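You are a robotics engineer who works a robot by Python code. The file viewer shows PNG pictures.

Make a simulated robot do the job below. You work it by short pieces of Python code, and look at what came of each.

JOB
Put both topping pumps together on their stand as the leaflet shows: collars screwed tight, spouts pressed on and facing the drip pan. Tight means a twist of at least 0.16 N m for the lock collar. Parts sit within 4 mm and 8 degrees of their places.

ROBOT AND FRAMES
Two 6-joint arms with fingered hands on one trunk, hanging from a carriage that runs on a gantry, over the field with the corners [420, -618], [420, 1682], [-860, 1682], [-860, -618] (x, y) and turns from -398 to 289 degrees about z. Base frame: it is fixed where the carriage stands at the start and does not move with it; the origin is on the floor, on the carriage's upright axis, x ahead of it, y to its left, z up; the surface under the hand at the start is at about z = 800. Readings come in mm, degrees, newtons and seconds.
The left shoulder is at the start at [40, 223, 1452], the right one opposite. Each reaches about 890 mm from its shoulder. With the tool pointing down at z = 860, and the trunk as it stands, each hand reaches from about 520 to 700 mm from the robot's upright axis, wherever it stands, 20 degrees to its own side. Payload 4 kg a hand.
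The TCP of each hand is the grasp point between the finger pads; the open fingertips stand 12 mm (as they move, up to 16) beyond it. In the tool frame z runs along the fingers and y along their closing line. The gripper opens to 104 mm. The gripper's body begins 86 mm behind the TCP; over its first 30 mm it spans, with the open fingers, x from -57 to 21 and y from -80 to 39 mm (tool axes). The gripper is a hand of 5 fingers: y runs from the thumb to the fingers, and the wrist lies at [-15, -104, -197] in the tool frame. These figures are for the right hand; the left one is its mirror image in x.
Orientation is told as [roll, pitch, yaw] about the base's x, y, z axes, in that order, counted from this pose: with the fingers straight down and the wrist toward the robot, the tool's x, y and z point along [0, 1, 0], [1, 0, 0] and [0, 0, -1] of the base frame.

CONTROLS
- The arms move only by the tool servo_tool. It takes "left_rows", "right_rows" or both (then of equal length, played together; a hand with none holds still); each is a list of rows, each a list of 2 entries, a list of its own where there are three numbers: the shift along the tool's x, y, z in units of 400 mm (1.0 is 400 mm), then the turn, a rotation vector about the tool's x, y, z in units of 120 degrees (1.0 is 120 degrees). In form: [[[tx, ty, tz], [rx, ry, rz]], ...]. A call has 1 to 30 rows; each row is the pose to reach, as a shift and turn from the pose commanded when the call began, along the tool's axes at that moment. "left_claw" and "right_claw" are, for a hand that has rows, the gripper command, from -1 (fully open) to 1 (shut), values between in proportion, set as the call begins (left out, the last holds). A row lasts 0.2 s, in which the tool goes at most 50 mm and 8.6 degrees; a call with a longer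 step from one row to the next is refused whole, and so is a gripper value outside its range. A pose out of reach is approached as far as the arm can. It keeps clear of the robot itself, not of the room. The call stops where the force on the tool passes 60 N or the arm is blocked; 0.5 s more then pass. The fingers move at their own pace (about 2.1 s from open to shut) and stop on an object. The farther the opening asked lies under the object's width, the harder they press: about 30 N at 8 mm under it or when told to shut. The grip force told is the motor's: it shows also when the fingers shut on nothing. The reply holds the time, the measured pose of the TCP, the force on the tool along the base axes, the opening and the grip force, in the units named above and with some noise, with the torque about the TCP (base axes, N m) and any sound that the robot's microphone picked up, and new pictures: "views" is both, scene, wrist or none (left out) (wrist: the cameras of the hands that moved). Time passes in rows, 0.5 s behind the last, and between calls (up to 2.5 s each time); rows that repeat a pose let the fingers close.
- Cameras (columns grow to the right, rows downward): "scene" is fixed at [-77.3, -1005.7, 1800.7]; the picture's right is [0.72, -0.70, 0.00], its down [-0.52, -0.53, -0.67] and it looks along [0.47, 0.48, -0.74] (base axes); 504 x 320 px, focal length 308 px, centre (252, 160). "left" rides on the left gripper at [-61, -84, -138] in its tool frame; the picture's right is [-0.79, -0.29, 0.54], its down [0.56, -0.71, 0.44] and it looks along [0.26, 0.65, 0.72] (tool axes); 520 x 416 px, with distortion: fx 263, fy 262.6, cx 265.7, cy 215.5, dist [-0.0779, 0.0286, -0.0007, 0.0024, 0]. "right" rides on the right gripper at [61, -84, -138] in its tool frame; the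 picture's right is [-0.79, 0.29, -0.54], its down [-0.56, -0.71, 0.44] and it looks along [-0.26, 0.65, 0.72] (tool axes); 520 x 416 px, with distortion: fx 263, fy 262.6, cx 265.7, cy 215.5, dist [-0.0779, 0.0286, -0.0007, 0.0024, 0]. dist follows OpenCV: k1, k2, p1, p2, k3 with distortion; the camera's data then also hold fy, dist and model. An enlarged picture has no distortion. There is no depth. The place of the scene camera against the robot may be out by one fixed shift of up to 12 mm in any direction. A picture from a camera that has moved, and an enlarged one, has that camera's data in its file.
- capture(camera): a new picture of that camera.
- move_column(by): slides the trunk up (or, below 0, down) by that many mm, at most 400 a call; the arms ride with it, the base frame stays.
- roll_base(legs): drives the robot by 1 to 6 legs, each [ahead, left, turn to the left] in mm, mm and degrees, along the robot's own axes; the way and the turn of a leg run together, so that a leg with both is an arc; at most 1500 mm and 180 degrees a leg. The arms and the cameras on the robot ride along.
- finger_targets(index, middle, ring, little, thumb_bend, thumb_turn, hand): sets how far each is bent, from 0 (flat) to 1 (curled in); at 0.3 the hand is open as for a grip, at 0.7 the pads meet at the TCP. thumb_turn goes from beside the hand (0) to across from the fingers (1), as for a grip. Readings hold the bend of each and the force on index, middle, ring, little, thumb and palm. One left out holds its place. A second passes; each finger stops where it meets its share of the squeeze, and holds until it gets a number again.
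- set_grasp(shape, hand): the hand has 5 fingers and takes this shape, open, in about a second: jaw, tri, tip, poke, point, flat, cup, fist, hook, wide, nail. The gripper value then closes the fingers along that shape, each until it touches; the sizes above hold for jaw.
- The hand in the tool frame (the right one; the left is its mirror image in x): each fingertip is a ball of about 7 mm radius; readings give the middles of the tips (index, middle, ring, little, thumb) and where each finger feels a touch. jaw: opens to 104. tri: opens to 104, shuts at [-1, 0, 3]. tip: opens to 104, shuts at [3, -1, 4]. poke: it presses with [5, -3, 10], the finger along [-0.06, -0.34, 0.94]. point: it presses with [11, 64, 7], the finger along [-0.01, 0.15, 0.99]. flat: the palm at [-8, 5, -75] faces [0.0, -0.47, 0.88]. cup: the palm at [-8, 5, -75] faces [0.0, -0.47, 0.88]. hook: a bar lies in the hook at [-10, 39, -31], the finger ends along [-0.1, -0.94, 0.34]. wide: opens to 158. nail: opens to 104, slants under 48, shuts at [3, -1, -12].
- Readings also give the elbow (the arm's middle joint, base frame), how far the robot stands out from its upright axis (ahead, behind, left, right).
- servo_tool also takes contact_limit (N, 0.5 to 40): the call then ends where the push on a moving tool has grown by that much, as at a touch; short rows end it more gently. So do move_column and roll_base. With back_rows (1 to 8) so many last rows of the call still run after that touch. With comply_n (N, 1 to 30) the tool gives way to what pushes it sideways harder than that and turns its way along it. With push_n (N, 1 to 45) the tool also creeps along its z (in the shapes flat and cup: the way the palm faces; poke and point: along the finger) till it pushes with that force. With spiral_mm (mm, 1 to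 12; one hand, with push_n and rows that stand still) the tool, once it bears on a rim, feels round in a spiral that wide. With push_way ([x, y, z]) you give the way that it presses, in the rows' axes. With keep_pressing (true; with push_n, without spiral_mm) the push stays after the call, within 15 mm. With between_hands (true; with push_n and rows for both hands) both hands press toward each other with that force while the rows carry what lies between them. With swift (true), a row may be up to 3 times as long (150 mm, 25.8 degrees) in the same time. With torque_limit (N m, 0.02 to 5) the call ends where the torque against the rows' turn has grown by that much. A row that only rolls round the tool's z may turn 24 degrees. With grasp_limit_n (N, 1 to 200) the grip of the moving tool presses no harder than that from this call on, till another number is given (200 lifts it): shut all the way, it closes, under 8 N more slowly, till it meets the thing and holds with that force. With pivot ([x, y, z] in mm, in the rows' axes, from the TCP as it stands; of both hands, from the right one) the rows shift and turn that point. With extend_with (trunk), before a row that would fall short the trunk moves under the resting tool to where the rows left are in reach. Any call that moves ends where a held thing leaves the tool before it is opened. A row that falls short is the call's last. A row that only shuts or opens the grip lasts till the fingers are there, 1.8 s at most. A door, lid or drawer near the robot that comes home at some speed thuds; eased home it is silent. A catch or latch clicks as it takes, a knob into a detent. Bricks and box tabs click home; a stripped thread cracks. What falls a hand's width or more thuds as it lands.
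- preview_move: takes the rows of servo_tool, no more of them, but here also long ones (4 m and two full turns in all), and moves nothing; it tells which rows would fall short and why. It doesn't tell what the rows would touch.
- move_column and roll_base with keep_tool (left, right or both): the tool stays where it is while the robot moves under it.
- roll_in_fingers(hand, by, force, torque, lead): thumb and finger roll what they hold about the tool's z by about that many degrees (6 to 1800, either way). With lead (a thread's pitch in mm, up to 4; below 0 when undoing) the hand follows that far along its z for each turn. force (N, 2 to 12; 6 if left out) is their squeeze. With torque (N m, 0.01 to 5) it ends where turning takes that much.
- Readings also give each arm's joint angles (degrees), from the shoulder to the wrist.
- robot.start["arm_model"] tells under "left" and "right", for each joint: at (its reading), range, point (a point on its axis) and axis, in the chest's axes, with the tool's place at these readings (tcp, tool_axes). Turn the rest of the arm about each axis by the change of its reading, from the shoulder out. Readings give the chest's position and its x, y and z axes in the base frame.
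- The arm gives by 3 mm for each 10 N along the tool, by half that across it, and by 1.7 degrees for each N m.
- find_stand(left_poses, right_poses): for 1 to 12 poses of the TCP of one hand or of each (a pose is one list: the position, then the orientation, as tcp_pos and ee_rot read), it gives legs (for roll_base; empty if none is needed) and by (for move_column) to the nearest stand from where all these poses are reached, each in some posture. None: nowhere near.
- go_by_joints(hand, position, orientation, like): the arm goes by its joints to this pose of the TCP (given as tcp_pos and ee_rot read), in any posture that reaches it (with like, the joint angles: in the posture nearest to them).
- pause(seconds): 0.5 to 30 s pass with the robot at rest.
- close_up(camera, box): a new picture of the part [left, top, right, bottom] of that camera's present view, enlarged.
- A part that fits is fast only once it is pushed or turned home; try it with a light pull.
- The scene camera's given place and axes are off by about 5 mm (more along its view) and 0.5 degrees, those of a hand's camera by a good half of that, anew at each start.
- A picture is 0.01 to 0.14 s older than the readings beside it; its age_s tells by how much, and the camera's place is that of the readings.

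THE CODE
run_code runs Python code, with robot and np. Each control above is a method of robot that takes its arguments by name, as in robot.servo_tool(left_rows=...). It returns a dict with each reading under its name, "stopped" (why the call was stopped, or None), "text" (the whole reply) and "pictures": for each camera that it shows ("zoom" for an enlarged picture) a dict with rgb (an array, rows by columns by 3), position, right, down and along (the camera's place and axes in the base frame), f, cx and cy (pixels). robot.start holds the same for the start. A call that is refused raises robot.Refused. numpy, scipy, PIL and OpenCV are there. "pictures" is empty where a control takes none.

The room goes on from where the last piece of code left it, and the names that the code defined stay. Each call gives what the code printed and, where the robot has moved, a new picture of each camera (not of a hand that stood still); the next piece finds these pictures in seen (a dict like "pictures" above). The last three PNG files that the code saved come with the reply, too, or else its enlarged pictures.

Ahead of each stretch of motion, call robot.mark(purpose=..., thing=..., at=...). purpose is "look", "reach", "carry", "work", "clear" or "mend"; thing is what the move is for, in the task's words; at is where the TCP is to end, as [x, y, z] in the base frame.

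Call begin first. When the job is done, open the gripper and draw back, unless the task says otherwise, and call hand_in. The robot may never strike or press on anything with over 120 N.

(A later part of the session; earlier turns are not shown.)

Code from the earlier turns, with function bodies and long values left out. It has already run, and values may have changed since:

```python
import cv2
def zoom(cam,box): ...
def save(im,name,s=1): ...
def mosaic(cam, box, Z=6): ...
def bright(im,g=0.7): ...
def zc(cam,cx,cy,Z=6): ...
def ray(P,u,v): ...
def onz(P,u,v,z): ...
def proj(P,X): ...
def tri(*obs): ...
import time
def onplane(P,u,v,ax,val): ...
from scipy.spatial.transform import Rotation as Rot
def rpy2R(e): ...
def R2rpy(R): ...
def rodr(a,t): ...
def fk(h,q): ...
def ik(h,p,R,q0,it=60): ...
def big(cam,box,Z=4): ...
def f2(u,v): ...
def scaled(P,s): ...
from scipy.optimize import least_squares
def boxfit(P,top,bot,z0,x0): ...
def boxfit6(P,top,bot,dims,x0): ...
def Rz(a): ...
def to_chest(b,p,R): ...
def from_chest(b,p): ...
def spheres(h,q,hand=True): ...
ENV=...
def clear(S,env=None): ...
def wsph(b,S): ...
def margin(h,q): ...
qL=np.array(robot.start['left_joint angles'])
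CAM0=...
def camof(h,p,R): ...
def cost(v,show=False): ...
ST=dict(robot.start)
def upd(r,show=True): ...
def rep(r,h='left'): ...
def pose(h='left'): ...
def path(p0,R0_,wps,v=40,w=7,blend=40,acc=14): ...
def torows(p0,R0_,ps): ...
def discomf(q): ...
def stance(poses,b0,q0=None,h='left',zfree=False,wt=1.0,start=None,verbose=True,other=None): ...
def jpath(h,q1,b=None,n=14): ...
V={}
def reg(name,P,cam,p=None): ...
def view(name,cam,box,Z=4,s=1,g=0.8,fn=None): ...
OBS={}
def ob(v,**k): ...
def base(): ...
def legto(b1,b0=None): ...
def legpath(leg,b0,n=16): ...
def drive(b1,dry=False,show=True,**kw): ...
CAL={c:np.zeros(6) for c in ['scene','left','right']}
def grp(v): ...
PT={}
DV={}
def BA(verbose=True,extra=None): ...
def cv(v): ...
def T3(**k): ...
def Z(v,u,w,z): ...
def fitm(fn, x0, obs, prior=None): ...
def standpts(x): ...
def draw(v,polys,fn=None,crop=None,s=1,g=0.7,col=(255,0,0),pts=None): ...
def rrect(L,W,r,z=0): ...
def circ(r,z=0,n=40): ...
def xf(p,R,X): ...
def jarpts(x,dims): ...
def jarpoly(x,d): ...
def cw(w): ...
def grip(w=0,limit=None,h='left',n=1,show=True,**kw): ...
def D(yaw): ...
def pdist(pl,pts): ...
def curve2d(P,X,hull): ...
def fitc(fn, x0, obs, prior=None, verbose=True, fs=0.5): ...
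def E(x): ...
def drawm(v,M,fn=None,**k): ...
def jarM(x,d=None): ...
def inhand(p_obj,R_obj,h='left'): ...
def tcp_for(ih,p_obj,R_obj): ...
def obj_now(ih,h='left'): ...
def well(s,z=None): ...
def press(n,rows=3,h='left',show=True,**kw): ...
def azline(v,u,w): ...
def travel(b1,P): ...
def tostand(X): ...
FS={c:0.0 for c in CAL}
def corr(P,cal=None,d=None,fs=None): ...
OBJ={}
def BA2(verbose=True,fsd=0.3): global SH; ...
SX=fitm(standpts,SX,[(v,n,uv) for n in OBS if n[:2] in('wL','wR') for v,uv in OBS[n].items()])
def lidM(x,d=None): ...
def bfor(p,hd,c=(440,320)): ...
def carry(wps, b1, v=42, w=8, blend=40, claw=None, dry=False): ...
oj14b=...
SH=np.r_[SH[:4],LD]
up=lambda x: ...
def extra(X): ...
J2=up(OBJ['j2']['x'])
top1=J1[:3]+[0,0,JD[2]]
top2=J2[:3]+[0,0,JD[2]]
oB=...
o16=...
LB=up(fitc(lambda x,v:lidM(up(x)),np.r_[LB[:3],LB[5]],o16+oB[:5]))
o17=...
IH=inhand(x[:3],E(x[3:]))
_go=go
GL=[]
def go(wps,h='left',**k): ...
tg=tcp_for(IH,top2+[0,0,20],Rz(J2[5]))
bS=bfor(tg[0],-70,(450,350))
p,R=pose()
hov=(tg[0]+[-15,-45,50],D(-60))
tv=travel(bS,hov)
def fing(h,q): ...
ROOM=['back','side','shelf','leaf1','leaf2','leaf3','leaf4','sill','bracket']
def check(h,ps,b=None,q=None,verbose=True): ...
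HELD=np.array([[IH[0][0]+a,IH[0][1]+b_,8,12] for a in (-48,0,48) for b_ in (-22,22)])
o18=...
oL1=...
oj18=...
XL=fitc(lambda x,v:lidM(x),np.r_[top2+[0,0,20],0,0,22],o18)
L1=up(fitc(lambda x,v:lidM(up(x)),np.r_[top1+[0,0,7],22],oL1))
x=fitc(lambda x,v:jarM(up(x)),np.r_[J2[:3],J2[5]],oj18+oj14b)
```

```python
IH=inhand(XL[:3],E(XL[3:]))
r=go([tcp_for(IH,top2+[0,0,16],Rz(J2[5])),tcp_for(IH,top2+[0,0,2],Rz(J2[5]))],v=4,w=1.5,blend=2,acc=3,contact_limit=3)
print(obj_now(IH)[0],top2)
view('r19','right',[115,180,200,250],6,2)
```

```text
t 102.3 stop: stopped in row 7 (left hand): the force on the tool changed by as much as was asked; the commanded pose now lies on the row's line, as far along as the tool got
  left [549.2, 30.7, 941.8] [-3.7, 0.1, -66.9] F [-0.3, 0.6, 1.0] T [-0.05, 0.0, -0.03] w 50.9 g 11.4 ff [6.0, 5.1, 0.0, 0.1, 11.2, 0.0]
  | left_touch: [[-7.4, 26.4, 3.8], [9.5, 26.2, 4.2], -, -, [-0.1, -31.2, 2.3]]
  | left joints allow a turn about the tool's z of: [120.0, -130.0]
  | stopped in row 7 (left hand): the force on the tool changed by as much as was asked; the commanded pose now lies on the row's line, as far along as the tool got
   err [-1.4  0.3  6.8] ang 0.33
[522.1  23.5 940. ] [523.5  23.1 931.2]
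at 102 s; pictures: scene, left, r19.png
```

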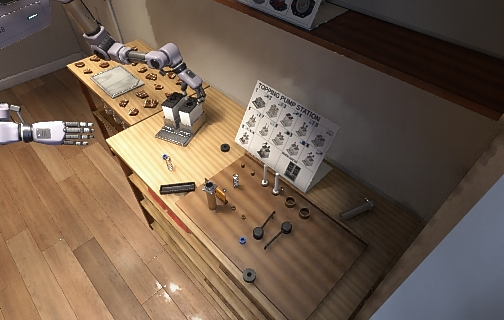

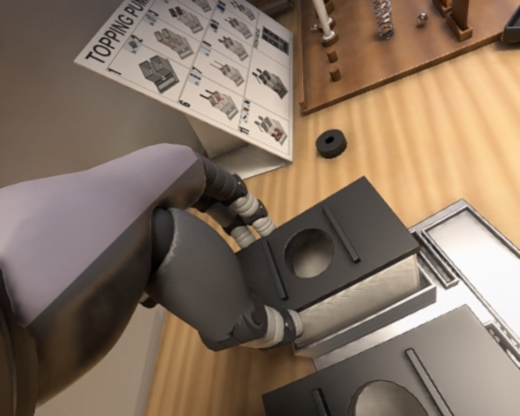

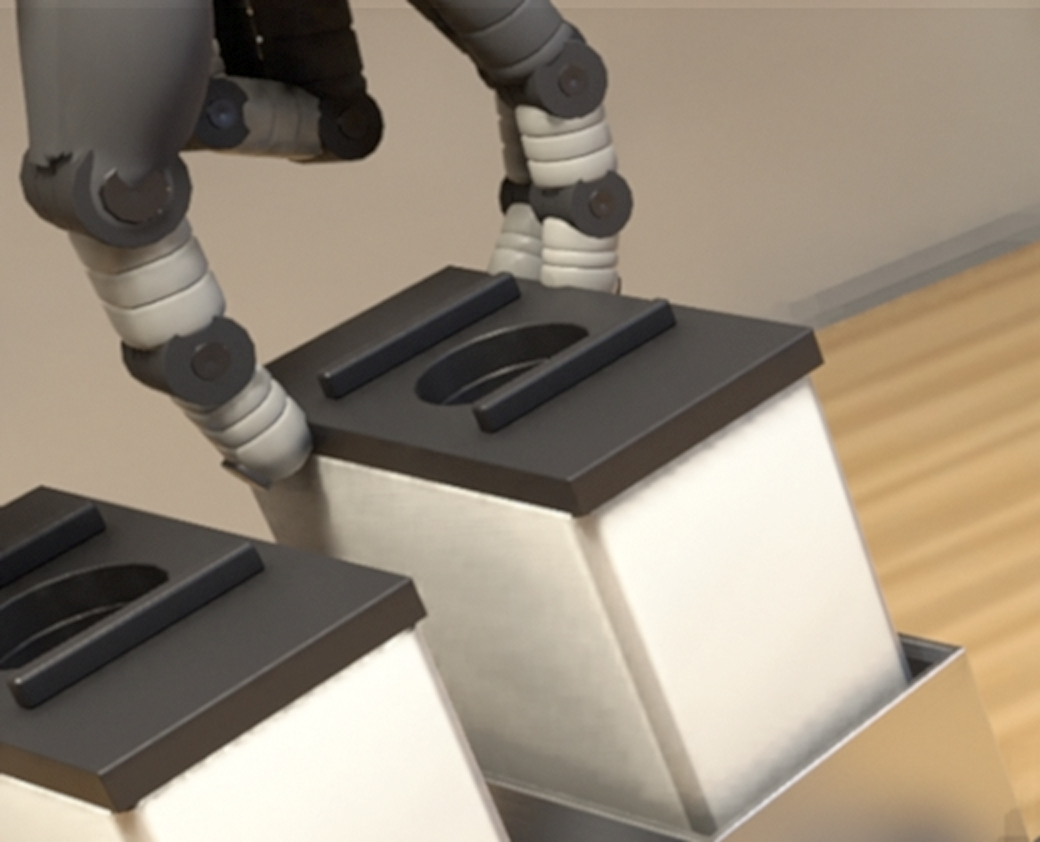

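```python
BD=[15.0,118,40,5,15.5,13,12.5]  # tube r, tube length, flange side, thickness, neck r, neck height, bore r
def barM(x,d=None):
    # origin: middle of the flange's underside; z toward the neck
    d=BD if d is None else d; R=x[1] if isinstance(x,tuple) else E(x[3:6]); p=x[0] if isinstance(x,tuple) else x[:3]; f=lambda X:xf(p,R,X)
    M=dict(Ht=f(np.r_[circ(d[0],0),circ(d[0],-d[1])]),Hf=f(np.r_[rrect(d[2],d[2],.3,0),rrect(d[2],d[2],.3,d[3])]),Hn=f(np.r_[circ(d[4],d[3]),circ(d[4],d[3]+d[5])]),bore=f(circ(d[6],d[3]+d[5])),bot=f(circ(d[0],-d[1])),Pbot=f([[0,0,-d[1]]]),Ptop=f([[0,0,d[3]+d[5]]]))
    for a,m in [(1,'p'),(-1,'m')]:
        for b_,n in [(1,'p'),(-1,'m')]:
            M['P'+m+n]=f([[a*d[2]/2,b_*d[2]/2,d[3]]]); M['Pb'+m+n]=f([[a*d[2]/2,b_*d[2]/2,0]])
    return M
save(bright(cv2.resize(V['r12']['rgb'][110:510,130:450],None,fx=3,fy=3,interpolation=cv2.INTER_CUBIC)),'a.png')
save(bright(cv2.resize(V['r2']['rgb'][650:1060,1070:1300],None,fx=3,fy=3,interpolation=cv2.INTER_CUBIC)),'b.png')
view('s19','scene',[318,185,402,238],6,2,0.6)
```

```text
at 102 s; pictures: a.png, b.png, s19.png
```

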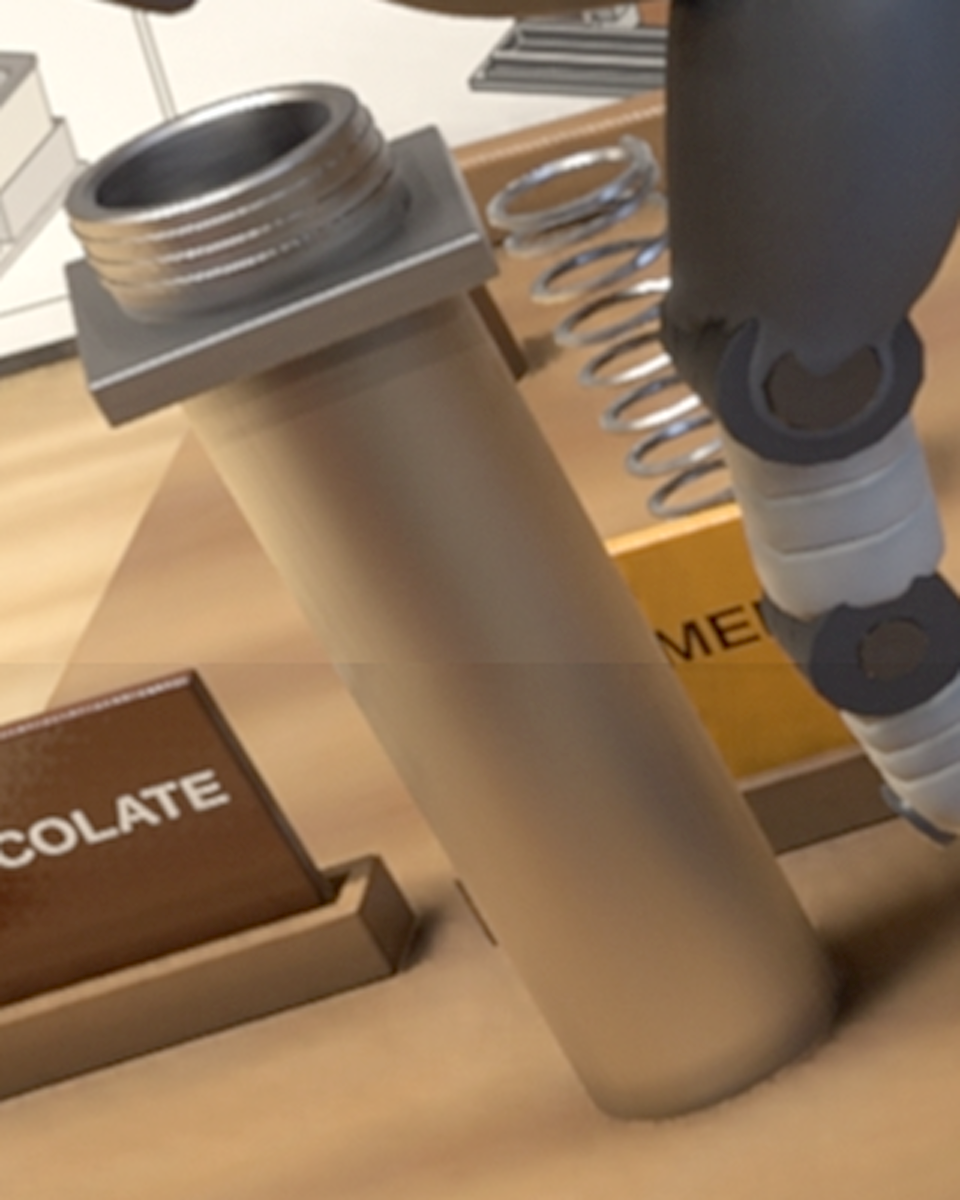

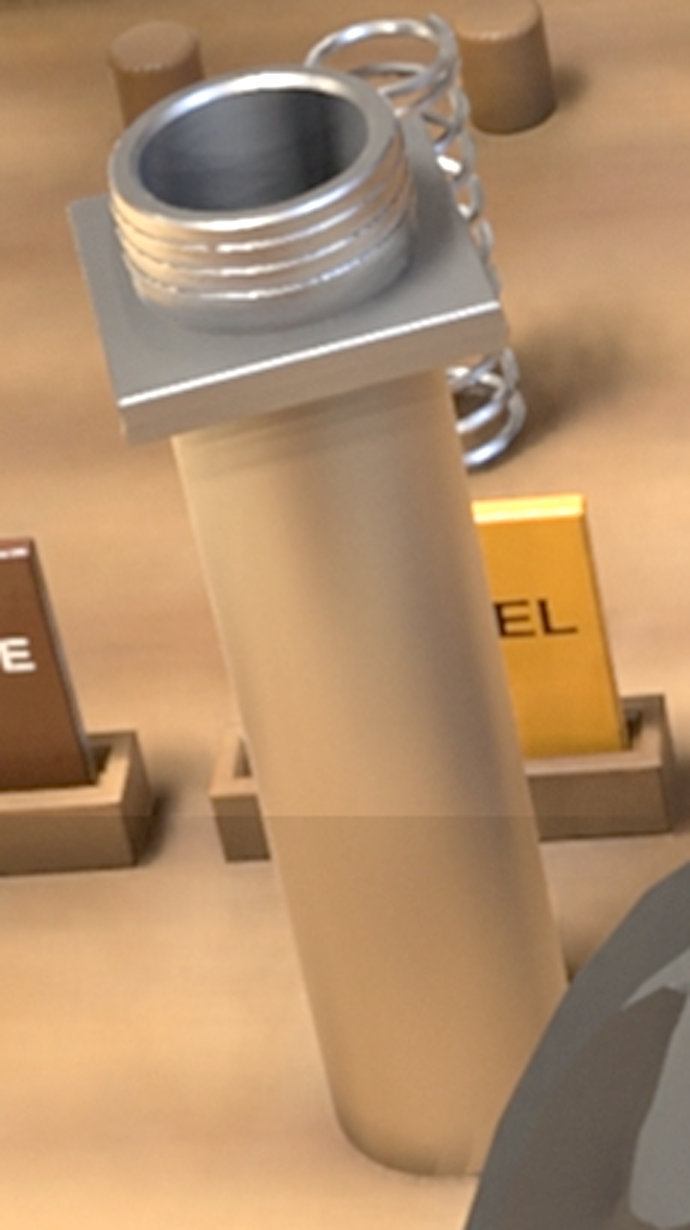

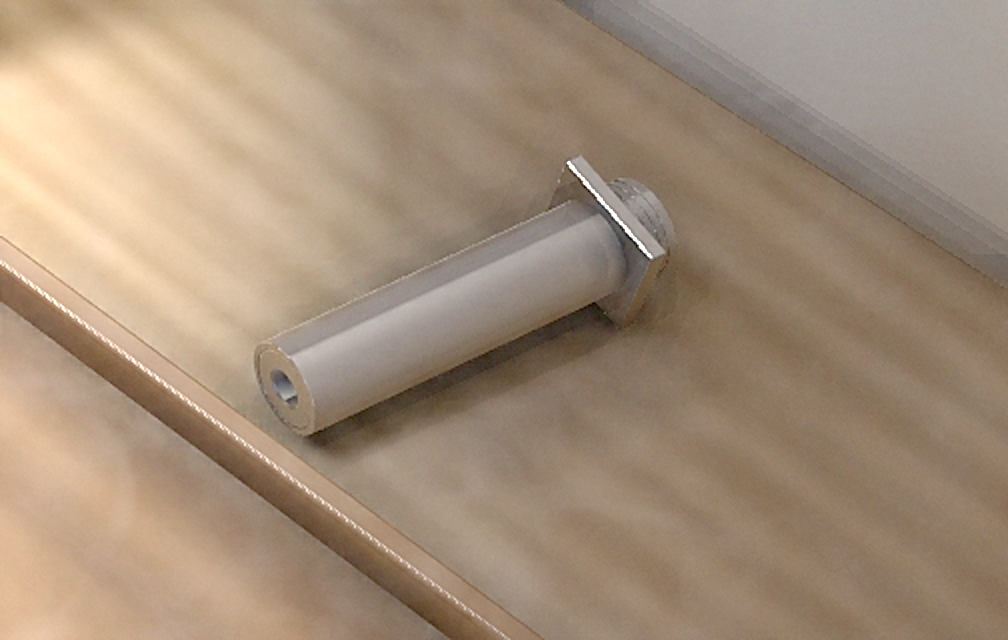

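```python
def cr(x0,y0,s): return lambda *pts:[((u+0.5)/s-0.5+x0,(v+0.5)/s-0.5+y0) for u,v in pts]
a=cr(130,110,3); b_=cr(1070,650,3)
oA=[('r12','Pmp',a((91,388))[0]),('r12','Pbmp',a((113,425))[0]),('r12','Pmm',a((484,233))[0]),('r12','Pbmm',a((497,270))[0]),('r12','Ppm',a((436,125))[0]),('r12','Ppp',a((64,266))[0]),
('r12','Ht',a((200,430),(400,785),(590,1095),(660,1119),(760,1082),(832,1000),(700,720),(490,335))),('r12','Hn',a((66,200),(150,127),(300,84),(370,115),(85,260))),('r12','bore',a((97,197),(200,130),(300,101),(330,120),(220,187))),
('r2','Pmp',b_((119,403))[0]),('r2','Pmm',b_((500,304))[0]),('r2','Ppp',b_((68,204))[0]),('r2','Pbmp',b_((127,444))[0]),('r2','Ht',b_((176,460),(260,810),(340,1125),(420,1173),(452,400),(560,950))),('r2','Hn',b_((109,180),(180,90),(280,67),(385,95),(414,190))),('r2','bore',b_((139,170),(250,87),(368,130),(260,202))),
('D2','Pmp',(67,592)),('D2','Pmm',(184,640)),('D2','Ppm',(258,544)),('D2','Ht',[(135,720),(152,815),(200,844),(249,800),(238,700)]),('D2','Hn',[(160,497),(105,540),(214,535)])]
x=fitc(lambda x,v:barM(up(x),x[4:]),[288,-412,931,18.7]+BD,oA); BA_=up(x); BD=list(x[4:])
def barB(x):
    # lying: axis azimuth x[3], rise x[4]
    z=Rz(x[3])@np.array([np.cos(np.radians(x[4])),0,np.sin(np.radians(x[4]))]); y=Rz(x[3])@np.array([0,1.,0]); return (np.array(x[:3]),np.stack([np.cross(y,z),y,z],1))
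oBB=[('s19','Pbot',(284,387)),('s19','Pbmp',(567,162)),('s19','Pbmm',(652,259)),('s19','Pbpm',(620,327)),('s19','Ht',[(400,282),(540,215),(330,428),(560,318)]),
('l3','Pbot',(736,282)),('l3','Pbmp',(640,99)),('l3','Pbmm',(702,69)),('l3','Ht',[(670,150),(700,260),(725,130),(760,255)]),('l7b','Pbot',(226,96)),('l8','Pbot',(197,1049)),('l10','Pbot',(322,687)),('r8','Pbmp',(290,854)),('r8','Pbmm',(363,837))]
XB=fitc(lambda x,v:barM(barB(x)),[715,-825,822,-19,2.4],oBB); print(barM(barB(XB))['Pbot'],barM(barB(XB))['Ptop'])
```

```text
fit [287.45, -412.12, 931.33, 17.86, 15.55, 118.32, 40.57, 4.72, 15.71, 13.74, 12.16] sd [0.18, 0.09, 0.2, 0.22, 0.09, 0.29, 0.14, 0.22, 0.12, 0.17, 0.13] 
 res [-0.0, 0.4, -0.2, 0.0, -0.4, 0.5, 0.3, 0.1, -0.3, 0.1, -0.1, 0.2, 0.8, -0.6, 0.1, -0.2, -0.2, 1.3, 0.2, 0.0, 0.2, -0.8, -0.3, 0.1, -0.7, 0.0, -1.0, -0.2, 0.3, -0.4, 0.2, 0.2, 0.2, -0.1, 0.0, 0.0, 0.3, -0.2, -0.2, -0.2, 0.0, 0.2, 0.2, 0.2, -0.0, -0.2, 0.1, 0.2, 0.0, 0.3, -0.0, 0.1, -0.5, -0.3, -1.6, -0.4, -0.3, -0.0, -0.8, -0.3, -0.3, -0.2, 0.2, -0.7, 1.2, 0.4, -0.4]
fit [712.25, -821.69, 820.16, -18.95, 1.93] sd [0.19, 0.12, 0.27, 0.11, 0.15] 
 res [0.7, 0.6, 0.1, 0.0, 0.2, -0.1, -0.2, 1.0, 0.8, 0.0, -0.6, 0.0, -0.1, 0.3, 0.1, 1.4, -0.1, -0.5, -1.0, 0.8, -0.3, 0.2, -0.2, 0.1, -0.1, 0.3, 1.2, -1.4, -0.6, 0.2, 0.4, -0.9]
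[[ 600.4 -783.3  816.2]] [[ 729.7 -827.7  820.8]]
at 102 s; pictures: none, as the robot has not moved
```

```python
ENV['jars']=([425,-25,800],[585,155,945]); HELD=np.zeros((0,4))
pg=BA_[:3]+[0,0,17]; Rg=D(-70)
b1=bfor(pg,-66,(450,345)); print(b1); check('left',[(pg+[0,0,50],Rg),(pg,Rg)],b=b1,q=qL)
p,R=pose()
robot.mark(purpose='clear',thing='second lid',at=[float(p[0]),float(p[1]),1000])
grip(66,n=2,show=False)
robot.mark(purpose='reach',thing='first barrel',at=[float(a) for a in pg])
tv=travel(b1,(pg+[8,15,65],Rg)); print(tv[0],R2rpy(tv[1]))
carry([(p+[0,0,40],R),tv],b1,blend=20)
go([(pg+[0,0,24],Rg)],v=25,claw=cw(52))
view('l20','left',[200,190,420,400],4,g=0.7)
view('r20','right',[90,170,200,310],6,g=0.7)
drawm('l20',barM(BA_),'a.png'); None
```

```text
[-210.8 -141.4  -66.  1453. ]
check left n 2 ikerr 0.0 margin 29 dq 30 j2min 17 clear (49.0, 'barA', 18) q [ -6.5  16.8   0.  106.8  16.3 -62.6   0.9]
[ 547.3   61.7 1013.3] [  0.    0.  -73.3]
   err [ 0.6  0.9 -1.7] ang 0.23
leg [ 349.1 -432.5    3.3] {'left': (54.0, 'jars', 22), 'right': (251.0, 'table', 25)} ymin -141 tcp max x 548 end [ 296.1 -396.2 1011.6]
t 108.5 stop: None
  left [296.0, -396.0, 1012.5] [0.0, 0.1, -70.4] F [-0.3, 1.5, -0.7] T [0.0, 0.0, 0.01] w 67.3 g 0.1 ff [0.0, 0.1, 0.0, 0.0, 0.1, 0.0]
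t 109.8 stop: None
  left [287.2, -413.6, 973.3] [-0.1, 0.2, -69.9] F [0.2, -0.6, -0.4] T [0.03, 0.02, -0.02] w 52.4 g 0.0 ff [0.1, 0.0, 0.0, 0.1, 0.0, 0.0]
  | left joints allow a turn about the tool's z of: [100.0, -130.0]
   err [-0.2 -1.5  1. ] ang 0.25
at 110 s; pictures: scene, right, left, l20.png, r20.png, a.png
```

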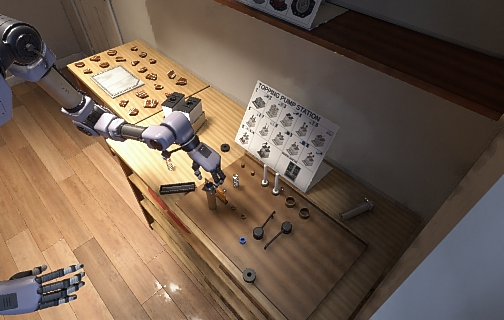

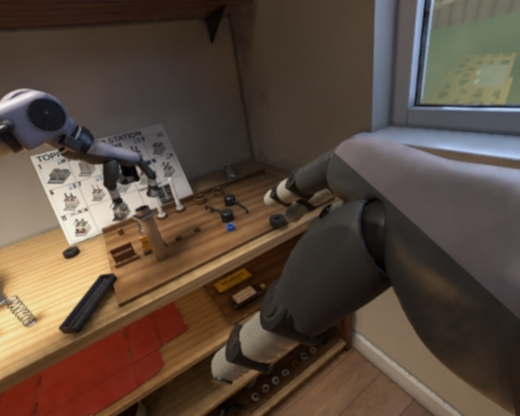

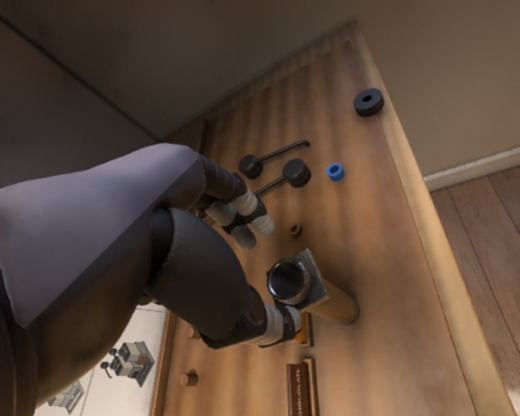

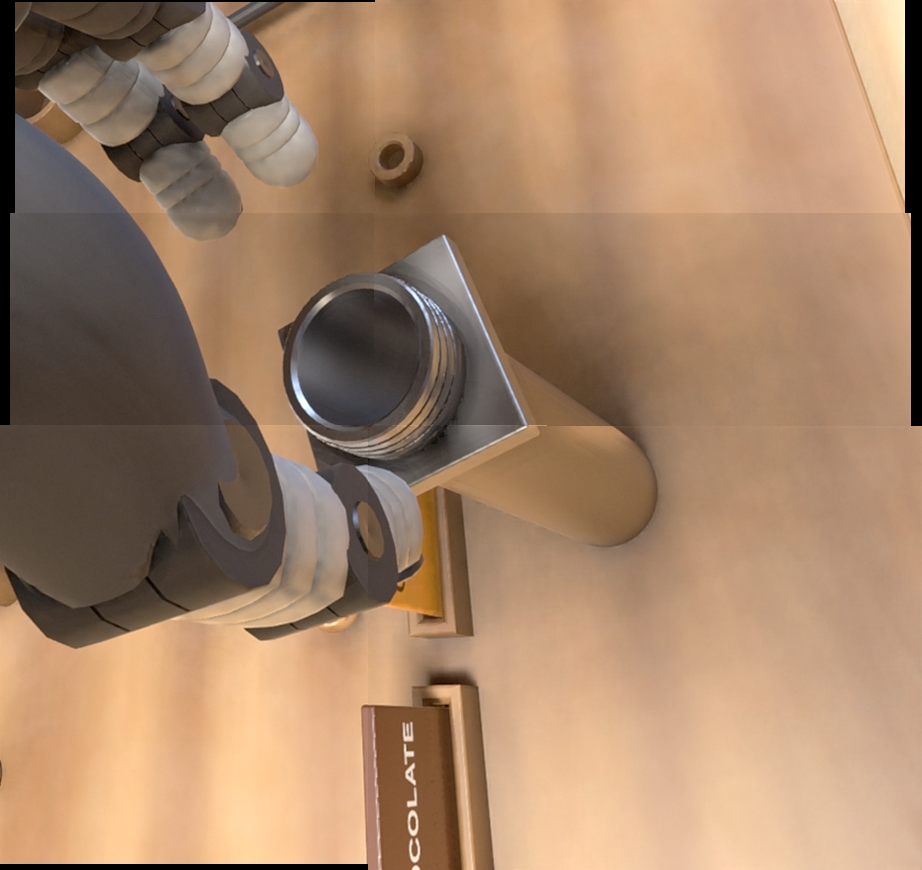

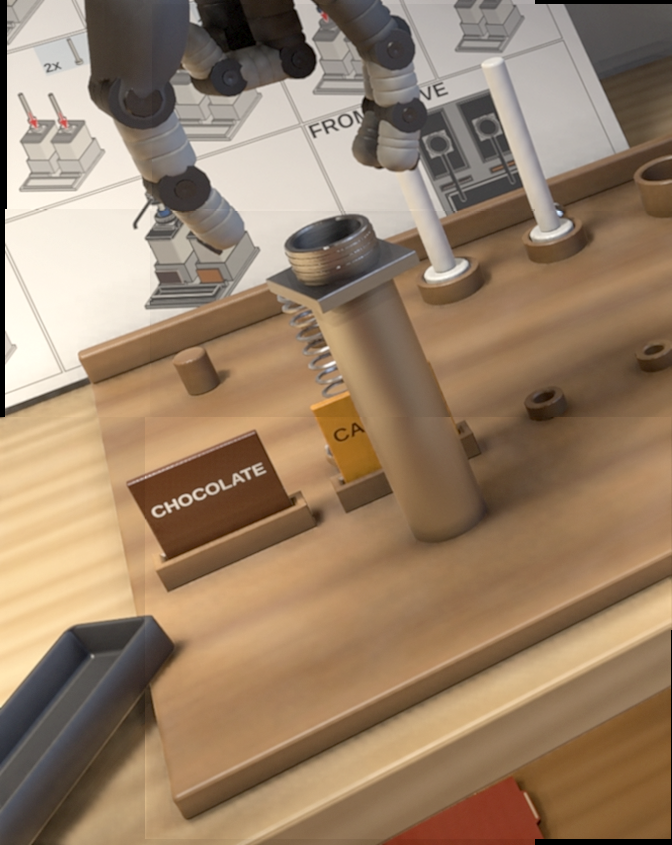

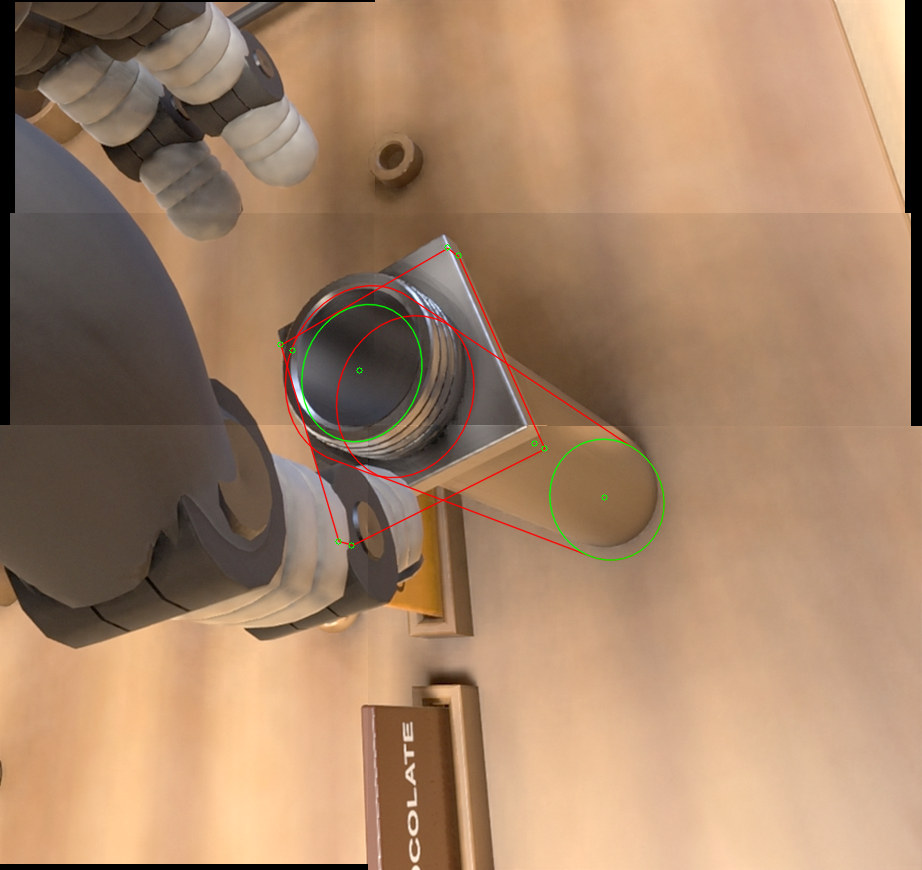

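```python
print(proj(cv('l20'),PT['ring2']),(391,156),proj(cv('r20'),PT['ring2']),(655,349),proj(cv('r20'),PT['ring1']),(545,396),proj(cv('r20'),PT['p2']),(493,63))
P=V['l20']; p,R=P['pose']; print(P['position'],p+R@CAM0['left']['p'],P['age_s'])
r=robot.capture(camera='left'); print(r['text'],r['pictures']['left']['position'])
for v in ['l7','l11','l12','l14','l16','l17','l18','l20','l9','l13']:
    P=V[v]; p,R=P['pose']; print(v,R.T@(P['position']-p),np.degrees(Rot.from_matrix(R.T@P['_M']).as_rotvec()).round(2).tolist())
drawm('r20',barM(BA_),'a.png',crop=(200,150,560,600),s=2); None
```

```text
[394.2 164. ] (391, 156) [653.2 350.9] (655, 349) [543.3 399. ] (545, 396) [492.9  64.1] (493, 63)
[ 201.7 -356.7 1110.7] [ 201.4 -356.  1111.7] 0.022
taken [ 201.7 -356.7 1110.7]
l7 [ -61.7  -84.  -137.9] [-35.26, -47.3, -140.91]
l11 [ -61.1  -85.5 -137.1] [-34.9, -47.47, -140.94]
l12 [ -59.2  -84.9 -137.8] [-34.85, -47.42, -140.7]
l14 [ -60.9  -85.6 -136. ] [-34.94, -47.69, -140.82]
l16 [ -59.8  -83.7 -138.5] [-35.06, -47.36, -140.85]
l17 [ -61.2  -83.2 -137.3] [-35.2, -47.23, -140.94]
l18 [ -60.2  -85.9 -137.3] [-34.99, -47.41, -140.83]
l20 [ -61.   -83.3 -137. ] [-35.1, -47.66, -140.8]
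Traceback (most recent call last):
  File "code70", line 5, in <module>
    P=V[v]; p,R=P['pose']; print(v,R.T@(P['position']-p),np.degrees(Rot.from_matrix(R.T@P['_M']).as_rotvec()).round(2).tolist())
                                                                                        ~^^^^^^
KeyError: '_M'
at 110 s; pictures: none, as the robot has not moved
```

```python
for v in V:
    if '_M' not in V[v]: corr(V[v])
MOUNT={}
for h in ['left','right']:
    vs=[v for v in V if V[v]['cam']==h]
    ts=np.array([V[v]['pose'][1].T@(V[v]['position']-V[v]['pose'][0]) for v in vs]); rs=Rot.from_matrix([V[v]['pose'][1].T@V[v]['_M'] for v in vs])
    MOUNT[h]=(ts.mean(0),rs.mean().as_matrix()); print(h,ts.mean(0),ts.std(0),np.degrees((rs*rs.mean().inv()).as_rotvec()).std(0).round(2).tolist())
def dtcp(P):
    # pose of the camera by the TCP reading, against the given one, in camera axes
    p,R=P['pose']; t,Q=MOUNT[P['cam']]; M=P['_M']
    return np.r_[M.T@(p+R@t-P['position']),np.degrees(Rot.from_matrix(M.T@R@Q).as_rotvec())]
ob('l20',ring2=(391,156)); ob('r20',ring2=(655,349),ring1=(545,396),p2=(493,63),peg1=(191,355),railtop=(80,355))
o20=[('l20','Pmm',(445,235)),('l20','Pmp',(527,428)),('l20','Ppm',(277,331)),('l20','Ht',[(510,356),(630,440),(657,492),(610,546),(520,518)]),('l20','Hn',[(362,273),(284,365),(305,305),(465,375),(390,458)]),
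 ('r20','Pmp',(320,301)),('r20','Pmm',(414,249)),('r20','Ppp',(267,277)),('r20','Ht',[(360,405),(412,535),(450,538),(483,505),(430,370)])]
SH=np.r_[SH[:8],BD]
OBJ['bA']=dict(x=np.r_[BA_[:3],BA_[5]],obs=oA+o20,fn=lambda x,sh:barM(up(x),sh[8:15]))
OBJ['bB']=dict(x=XB.copy(),obs=oBB,fn=lambda x,sh:barM(barB(x),sh[8:15]))
OBJ['lB']=dict(x=np.r_[LB[:3],LB[5]],obs=o16+oB[:9],fn=lambda x,sh:lidM(up(x),sh[4:8]))
OBJ['l18']=dict(x=XL.copy(),obs=o18,fn=lambda x,sh:lidM(x,sh[4:8])); OBJ['L1']=dict(x=np.r_[L1[:3],L1[5]],obs=oL1,fn=lambda x,sh:lidM(up(x),sh[4:8]))
import inspect
src=open('/dev/null').read() if False else None
DVS=np.array([1.2,1.2,1.2,.15,.15,.15])
def BA3(verbose=True,fsd=0.3,nf=8,mix=0.0):
    global SH
    names=[n for n in OBS if len({grp(v) for v in OBS[n]})>=2]
    vs=sorted({v for n in names for v in OBS[n]}|{o[0] for k in OBJ for o in OBJ[k]['obs']})
    G={v:grp(v) for v in vs}; gs=sorted(set(G.values())-{'scene'}); D0={G[v]:mix*dtcp(V[v]) for v in vs if G[v]!='scene'}
    X0=np.array([PT[n] if n in PT else tri(*[(corr(V[v]),*uv) for v,uv in OBS[n].items()])[0] for n in names])
    idx={v:[(i,OBS[n][v]) for i,n in enumerate(names) if v in OBS[n]] for v in vs}
    ks=list(OBJ); o1=21+6*len(gs); o2=o1+3*len(names); offs=np.cumsum([o2]+[len(OBJ[k]['x']) for k in ks])
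    def un(x):
        return dict(scene=x[:6],left=x[6:12],right=x[12:18]),dict(zip(['scene','left','right'],x[18:21])),{g:x[21+6*i:27+6*i] for i,g in enumerate(gs)},x[o1:o2].reshape(-1,3),{k:x[offs[i]:offs[i+1]] for i,k in enumerate(ks)},x[offs[-1]:]
    cache={}
    def memo(slot,key,f):
        c=cache.setdefault(slot,{})
        if key not in c:
            if len(c)>400: c.clear()
            c[key]=f()
        return c[key]
    def res(x,det=False):
        cal,fs,dv,X,ox,sh=un(x); out=[];Dd={}; C={};key={}
        for v in vs:
            cam=V[v]['cam']; d=dv.get(G[v]); key[v]=(cal[cam].tobytes(),fs[cam],None if d is None else d.tobytes())
            Q=C[v]=memo(v,key[v],lambda:corr(V[v],cal,d,fs))
            if not idx[v]: continue
            ii=[i for i,_ in idx[v]]
            e=np.atleast_2d(proj(Q,X[ii]))-np.array([uv for _,uv in idx[v]])
            sg=np.hypot(1.3,0.25*Q['f']/np.linalg.norm(X0[ii]-V[v]['position'],axis=1))
            out.append((e/sg[:,None]).ravel())
            if det:
                for i,ee,s_ in zip(ii,e,sg): Dd[(names[i],v)]=(ee,s_)
        for k in ks:
            def f():
                M=OBJ[k]['fn'](ox[k],sh); rr=[]
                for v,n,pts in OBJ[k]['obs']:
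                    Xm=np.atleast_2d(M[n]); sg=np.hypot(1.5,0.25*C[v]['f']/np.linalg.norm(Xm.mean(0)-C[v]['position']))*1.2
                    rr.append(((proj(C[v],Xm[0])-np.array(pts)).ravel() if n[0]=='P' else pdist(curve2d(C[v],Xm,n[0]=='H'),np.array(pts,float)))/sg)
                if OBJ[k].get('prior'): rr.append(np.atleast_1d(OBJ[k]['prior'](ox[k])))
                return np.concatenate(rr)
            out.append(memo(('o',k),(ox[k].tobytes(),sh.tobytes(),tuple(key[o[0]] for o in OBJ[k]['obs'])),f))
            if det: print(k,'%.2f'%np.sqrt(np.mean(out[-1]**2)),end='; ')
        if det: return Dd
        out+=[cal['scene']/[9,9,9,.5,.5,.5],cal['left']/[3,3,3,.3,.3,.3],cal['right']/[3,3,3,.3,.3,.3],x[18:21]/fsd]+[(dv[g]-D0[g])/DVS for g in gs]
        out.append(extra(dict(zip(names,X))))
        return np.concatenate(out)
    x0=np.r_[CAL['scene'],CAL['left'],CAL['right'],[FS[c] for c in ['scene','left','right']],np.concatenate([DV.get(g,D0[g]) for g in gs]),X0.ravel(),np.concatenate([OBJ[k]['x'] for k in ks]),SH]
    r=least_squares(res,x0,loss='soft_l1',x_scale='jac',max_nfev=nf)
    cal,fs,dv,X,ox,sh=un(r.x); CAL.update({k:v.copy() for k,v in cal.items()}); FS.update(fs); DV.update(dv); PT.update(dict(zip(names,X))); SH=sh
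    for k in ks: OBJ[k]['x']=ox[k]
    sd=np.sqrt(np.diag(np.linalg.pinv(r.jac.T@r.jac)))
    if verbose:
        print('cost',r.cost)
        for i,k in enumerate(['scene','left','right']): print(k,np.round(cal[k],2).tolist(),'sd',np.round(sd[6*i:6*i+6],2).tolist(),'fs %.2f %.2f'%(fs[k],sd[18+i]))
        Dd=res(r.x,True); print('\nSH',sh,'outl',{k:np.round(e,0).tolist() for k,(e,s_) in Dd.items() if np.hypot(*e)>2.5*s_})
    return {G[v]:v for v in vs if G[v]!='scene'}
t=time.time(); GG=BA3(); print(time.time()-t)
Aa=np.array([DV[g] for g in GG]); Bb=np.array([dtcp(V[v]) for v in GG.values()])
for g,v in GG.items(): print(v,np.round(DV[g],2).tolist(),np.round(dtcp(V[v]),2).tolist())
print('slope',((Aa*Bb).sum(0)/(Bb*Bb).sum(0)).round(2).tolist(),'rms',Aa.std(0).round(2).tolist())
```

```text
left [ -60.7  -84.2 -137.5] [0.9 0.8 0.7] [0.08, 0.08, 0.09]
right [  61.6  -84.  -138.1] [0.6 1.  0.9] [0.09, 0.08, 0.06]
cost 254.38626940410143
scene [-3.73, -3.75, 9.27, 0.69, 0.1, -0.01] sd [1.62, 1.9, 2.85, 0.07, 0.07, 0.06] fs 0.07 0.23
left [1.11, -0.35, -0.59, 0.03, -0.15, 0.08] sd [0.99, 0.95, 1.3, 0.08, 0.09, 0.08] fs 0.03 0.19
right [-0.71, 1.85, 3.07, 0.14, -0.32, -0.08] sd [0.95, 1.4, 1.44, 0.08, 0.09, 0.07] fs -0.01 0.21
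j5 0.46; j7 0.88; j8 0.62; j10 0.61; j11 0.68; j1 0.88; j2 0.92; lA 0.63; l14 0.62; bA 0.69; bB 0.62; lB 0.60; l18 0.59; L1 0.62; 
SH [108.2  56.8 117.6   4.7 109.1  57.4   6.9  16.6  15.5 118.3  40.5   4.7  15.6  13.7  12.2] outl {('lf6', 'Rr'): [-5.0, -0.0], ('sp2', 'S1'): [-1.0, 4.0], ('lf4', 'l11'): [8.0, 6.0], ('pFR', 'l11'): [-4.0, -1.0], ('wRfl', 'l18'): [5.0, -1.0], ('p2', 'l7b'): [1.0, -4.0], ('g1', 'r1'): [5.0, 0.0], ('wLbl', 'r2'): [-5.0, 1.0], ('railtop', 'r2'): [-2.0, 3.0], ('railtop', 'r20'): [1.0, 4.0], ('ball2', 'r3'): [3.0, 2.0], ('lf3', 's2'): [4.0, 0.0]}
19.89063048362732
Rr [0.06, -0.14, 0.05, 0.04, 0.04, 0.03] [0.64, -1.49, 0.36, -0.15, -0.03, 0.06]
l1 [-0.17, -0.04, -0.02, 0.0, -0.05, -0.01] [-0.75, -0.48, -0.99, -0.04, -0.0, -0.01]
l10 [-0.09, -0.2, -0.14, 0.03, 0.01, -0.02] [0.2, -0.93, -0.84, 0.09, -0.04, 0.0]
l11 [0.03, -0.09, 0.19, -0.01, 0.0, -0.01] [-0.85, -0.91, 0.66, -0.0, -0.08, 0.11]
l12b [0.02, -0.26, 0.08, 0.04, -0.0, -0.04] [1.22, -1.19, 0.32, -0.08, -0.15, -0.11]
l14 [-0.45, -0.29, -0.08, 0.03, -0.05, 0.03] [-1.32, -1.6, -0.11, -0.17, -0.01, 0.1]
l16 [0.18, -0.01, 0.0, 0.0, 0.04, -0.02] [1.44, 0.29, 0.22, 0.06, -0.01, -0.02]
l18 [0.04, -0.24, -0.01, 0.07, 0.02, -0.1] [-0.19, -1.53, 0.89, 0.01, -0.05, -0.01]
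l2 [0.11, 0.61, 0.1, -0.08, 0.02, 0.09] [-0.72, 0.87, 0.88, -0.03, -0.0, 0.07]
l20 [0.47, 1.65, -1.61, -0.17, 0.09, 0.0] [-0.19, 0.58, -0.87, -0.13, 0.09, 0.06]
l3 [0.01, 0.08, 0.1, -0.05, -0.0, -0.15] [0.16, -0.35, 0.41, -0.1, -0.0, -0.12]
l5 [-0.05, -0.03, -0.08, 0.01, -0.0, -0.01] [-0.83, 0.8, -0.74, -0.03, 0.07, -0.1]
l6 [0.13, 0.04, 0.14, 0.01, 0.01, -0.0] [-0.43, 1.22, 1.07, 0.01, 0.0, 0.05]
l7b [0.13, 0.81, -0.96, -0.01, 0.03, 0.07] [-0.53, 0.87, 0.43, 0.16, 0.12, 0.0]
l8 [0.12, -0.01, 0.1, 0.0, 0.02, -0.01] [1.36, -1.02, -0.32, -0.01, -0.15, -0.02]
r1 [0.06, -0.06, -0.01, 0.02, 0.08, -0.02] [-0.22, 0.78, -1.22, 0.07, 0.02, -0.01]
r8 [0.01, 0.08, 0.1, -0.02, 0.01, -0.02] [0.44, -0.39, 0.66, -0.06, -0.07, -0.04]
r11 [0.02, -0.07, 0.01, 0.03, 0.02, 0.0] [-0.18, 0.81, -0.26, 0.16, 0.11, 0.09]
r12 [-0.22, -0.0, 0.04, 0.03, -0.04, 0.11] [-0.61, -0.18, -0.24, -0.13, 0.02, 0.03]
r14 [0.1, 0.15, 0.12, -0.09, 0.02, -0.03] [-0.48, -0.02, 1.73, -0.07, 0.12, -0.05]
r16 [-0.36, 0.4, -0.3, -0.04, -0.03, -0.04] [-1.98, 0.91, -0.12, -0.05, 0.11, -0.06]
r18 [-0.03, 0.34, -0.07, -0.04, -0.0, -0.05] [0.64, -0.09, -0.96, 0.13, 0.01, -0.0]
r2 [0.09, 0.09, -0.18, -0.04, -0.05, -0.01] [0.49, -0.13, -1.28, -0.06, -0.01, -0.0]
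r20 [-0.18, 0.3, -0.31, -0.03, -0.01, -0.04] [0.45, 2.56, -0.46, 0.18, -0.02, 0.09]
r3 [-0.02, -0.09, -0.21, 0.02, -0.12, 0.01] [0.46, -1.68, -0.33, 0.05, -0.23, -0.0]
r5 [-0.21, -0.01, 0.17, 0.0, -0.14, -0.0] [0.51, -0.21, 0.11, 0.02, -0.11, 0.0]
r7 [0.13, -0.06, 0.13, 0.01, 0.06, -0.03] [0.15, -0.62, 0.12, -0.02, 0.06, -0.0]
slope [0.09, 0.18, 0.16, 0.1, 0.27, 0.41] rms [0.18, 0.39, 0.37, 0.05, 0.05, 0.05]
at 110 s; pictures: none, as the robot has not moved
```

```python
class GNR: pass
def gn(res,x0,loss=None,x_scale=None,max_nfev=5,**k):
    x=np.array(x0,float); lam=1e-6
    rho=lambda r:np.sum(np.sqrt(1+r*r)-1)
    for it in range(max_nfev):
        r=res(x); J=np.empty((len(r),len(x)))
        for i in range(len(x)):
            y=x.copy(); y[i]+=1e-3; J[:,i]=(res(y)-r)/1e-3
        J[np.abs(J)>200]=0
        dx=np.zeros(len(x))
        for j in range(8):
            w=(1+(r+J@dx)**2)**-0.25; Jw=J*w[:,None]
            dx=-np.linalg.solve(Jw.T@Jw+1e-4*np.eye(len(x)),Jw.T@(r*w))
        s=1
        while rho(res(x+s*dx))>rho(r) and s>0.01: s/=2
        x=x+s*dx; c=rho(res(x))
        if rho(r)-c<0.05: break
    o=GNR(); o.x=x; o.jac=Jw; o.cost=c; return o
_ls=least_squares
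def runBA(**k):
    global least_squares
    least_squares=gn
    try: return BA3(**k)
    finally: least_squares=_ls
t=time.time(); GG=runBA(nf=5); print(time.time()-t)
Aa=np.array([DV[g] for g in GG]); Bb=np.array([dtcp(V[v]) for v in GG.values()])
for g,v in GG.items(): print(v,np.round(DV[g],2).tolist(),np.round(dtcp(V[v]),2).tolist())
print('slope',((Aa*Bb).sum(0)/(Bb*Bb).sum(0)).round(2).tolist(),'rms',Aa.std(0).round(2).tolist(),'after',(Aa-Bb).std(0).round(2).tolist())
```

```text
cost 235.13188221084482
scene [-3.46, -5.75, 8.24, 0.61, 0.09, 0.03] sd [1.5, 1.69, 2.61, 0.06, 0.06, 0.05] fs 0.07 0.21
left [0.56, -0.73, -1.7, 0.03, -0.06, 0.03] sd [0.94, 0.9, 1.25, 0.08, 0.08, 0.07] fs 0.20 0.18
right [-0.74, 1.21, 2.29, 0.12, -0.31, -0.11] sd [0.9, 1.3, 1.31, 0.07, 0.08, 0.06] fs 0.02 0.20
j5 0.43; j7 0.90; j8 0.57; j10 0.56; j11 0.69; j1 0.86; j2 0.85; lA 0.59; l14 0.59; bA 0.61; bB 0.55; lB 0.43; l18 0.44; L1 0.59; 
SH [108.4  56.9 117.6   4.8 109.2  57.5   7.2  16.6  15.4 118.1  40.4   4.9  15.5  13.7  12.2] outl {('lf6', 'Rr'): [-6.0, -0.0], ('sp2', 'S1'): [-0.0, 3.0], ('lf4', 'l11'): [8.0, 5.0], ('pFR', 'l11'): [-4.0, -1.0], ('p2', 'l7b'): [0.0, -3.0], ('g1', 'r1'): [4.0, 0.0], ('pFR', 'r11'): [-4.0, -0.0], ('wLbl', 'r2'): [-5.0, 1.0], ('ball2', 'r3'): [3.0, 2.0]}
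7.952244997024536
Rr [0.18, -0.05, 0.05, -0.01, 0.09, 0.03] [0.64, -1.49, 0.36, -0.15, -0.03, 0.06]
l1 [-0.71, -0.44, -0.18, 0.01, -0.13, -0.04] [-0.75, -0.48, -0.99, -0.04, -0.0, -0.01]
l10 [-0.4, -0.78, -0.59, 0.08, 0.05, -0.04] [0.2, -0.93, -0.84, 0.09, -0.04, 0.0]
l11 [-0.11, -0.13, 0.78, -0.02, -0.0, 0.01] [-0.85, -0.91, 0.66, -0.0, -0.08, 0.11]
l12b [0.07, -1.03, 0.09, 0.0, 0.03, -0.03] [1.22, -1.19, 0.32, -0.08, -0.15, -0.11]
l14 [-0.71, -0.49, 0.05, -0.03, -0.04, 0.06] [-1.32, -1.6, -0.11, -0.17, -0.01, 0.1]
l16 [0.41, 0.35, 0.13, -0.02, 0.03, 0.0] [1.44, 0.29, 0.22, 0.06, -0.01, -0.02]
l18 [0.17, -0.58, 0.11, 0.07, -0.0, -0.04] [-0.19, -1.53, 0.89, 0.01, -0.05, -0.01]
l2 [0.38, 1.15, -0.01, -0.01, -0.01, 0.19] [-0.72, 0.87, 0.88, -0.03, -0.0, 0.07]
l20 [0.62, 1.68, -0.99, -0.11, 0.04, -0.03] [-0.19, 0.58, -0.87, -0.13, 0.09, 0.06]
l3 [-0.06, -0.3, 0.13, -0.12, -0.02, -0.11] [0.16, -0.35, 0.41, -0.1, -0.0, -0.12]
l5 [-0.4, -0.18, -0.3, 0.04, 0.01, -0.02] [-0.83, 0.8, -0.74, -0.03, 0.07, -0.1]
l6 [0.58, 0.58, 1.07, 0.02, 0.02, 0.03] [-0.43, 1.22, 1.07, 0.01, 0.0, 0.05]
l7b [0.16, 1.42, -0.76, 0.08, -0.02, 0.11] [-0.53, 0.87, 0.43, 0.16, 0.12, 0.0]
l8 [0.02, -0.29, 0.22, -0.01, 0.01, -0.01] [1.36, -1.02, -0.32, -0.01, -0.15, -0.02]
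r1 [-0.42, -0.2, -0.16, 0.0, 0.12, -0.04] [-0.22, 0.78, -1.22, 0.07, 0.02, -0.01]
r8 [0.36, 0.11, 0.1, 0.02, 0.01, 0.03] [0.44, -0.39, 0.66, -0.06, -0.07, -0.04]
r11 [-0.04, -0.19, -0.33, 0.04, 0.05, -0.0] [-0.18, 0.81, -0.26, 0.16, 0.11, 0.09]
r12 [-0.34, 0.01, 1.01, 0.07, -0.06, 0.06] [-0.61, -0.18, -0.24, -0.13, 0.02, 0.03]
r14 [0.65, 0.07, 0.58, -0.08, -0.04, -0.04] [-0.48, -0.02, 1.73, -0.07, 0.12, -0.05]
r16 [-0.29, 0.25, -0.03, -0.03, -0.05, -0.04] [-1.98, 0.91, -0.12, -0.05, 0.11, -0.06]
r18 [-0.07, 0.76, 0.08, -0.03, 0.02, 0.02] [0.64, -0.09, -0.96, 0.13, 0.01, -0.0]
r2 [0.49, 0.3, -0.44, -0.03, -0.05, 0.03] [0.49, -0.13, -1.28, -0.06, -0.01, -0.0]
r20 [-0.21, 0.25, -0.14, -0.01, -0.0, -0.04] [0.45, 2.56, -0.46, 0.18, -0.02, 0.09]
r3 [-0.34, -0.64, -1.25, 0.05, -0.06, -0.03] [0.46, -1.68, -0.33, 0.05, -0.23, -0.0]
r5 [-0.55, -0.1, 0.47, 0.04, -0.13, 0.03] [0.51, -0.21, 0.11, 0.02, -0.11, 0.0]
r7 [0.52, -0.35, 0.27, -0.0, 0.04, -0.03] [0.15, -0.62, 0.12, -0.02, 0.06, -0.0]
slope [0.14, 0.36, 0.36, 0.22, 0.08, 0.44] rms [0.4, 0.63, 0.53, 0.05, 0.06, 0.06] after [0.78, 0.81, 0.65, 0.09, 0.1, 0.06]
at 110 s; pictures: none, as the robot has not moved
```

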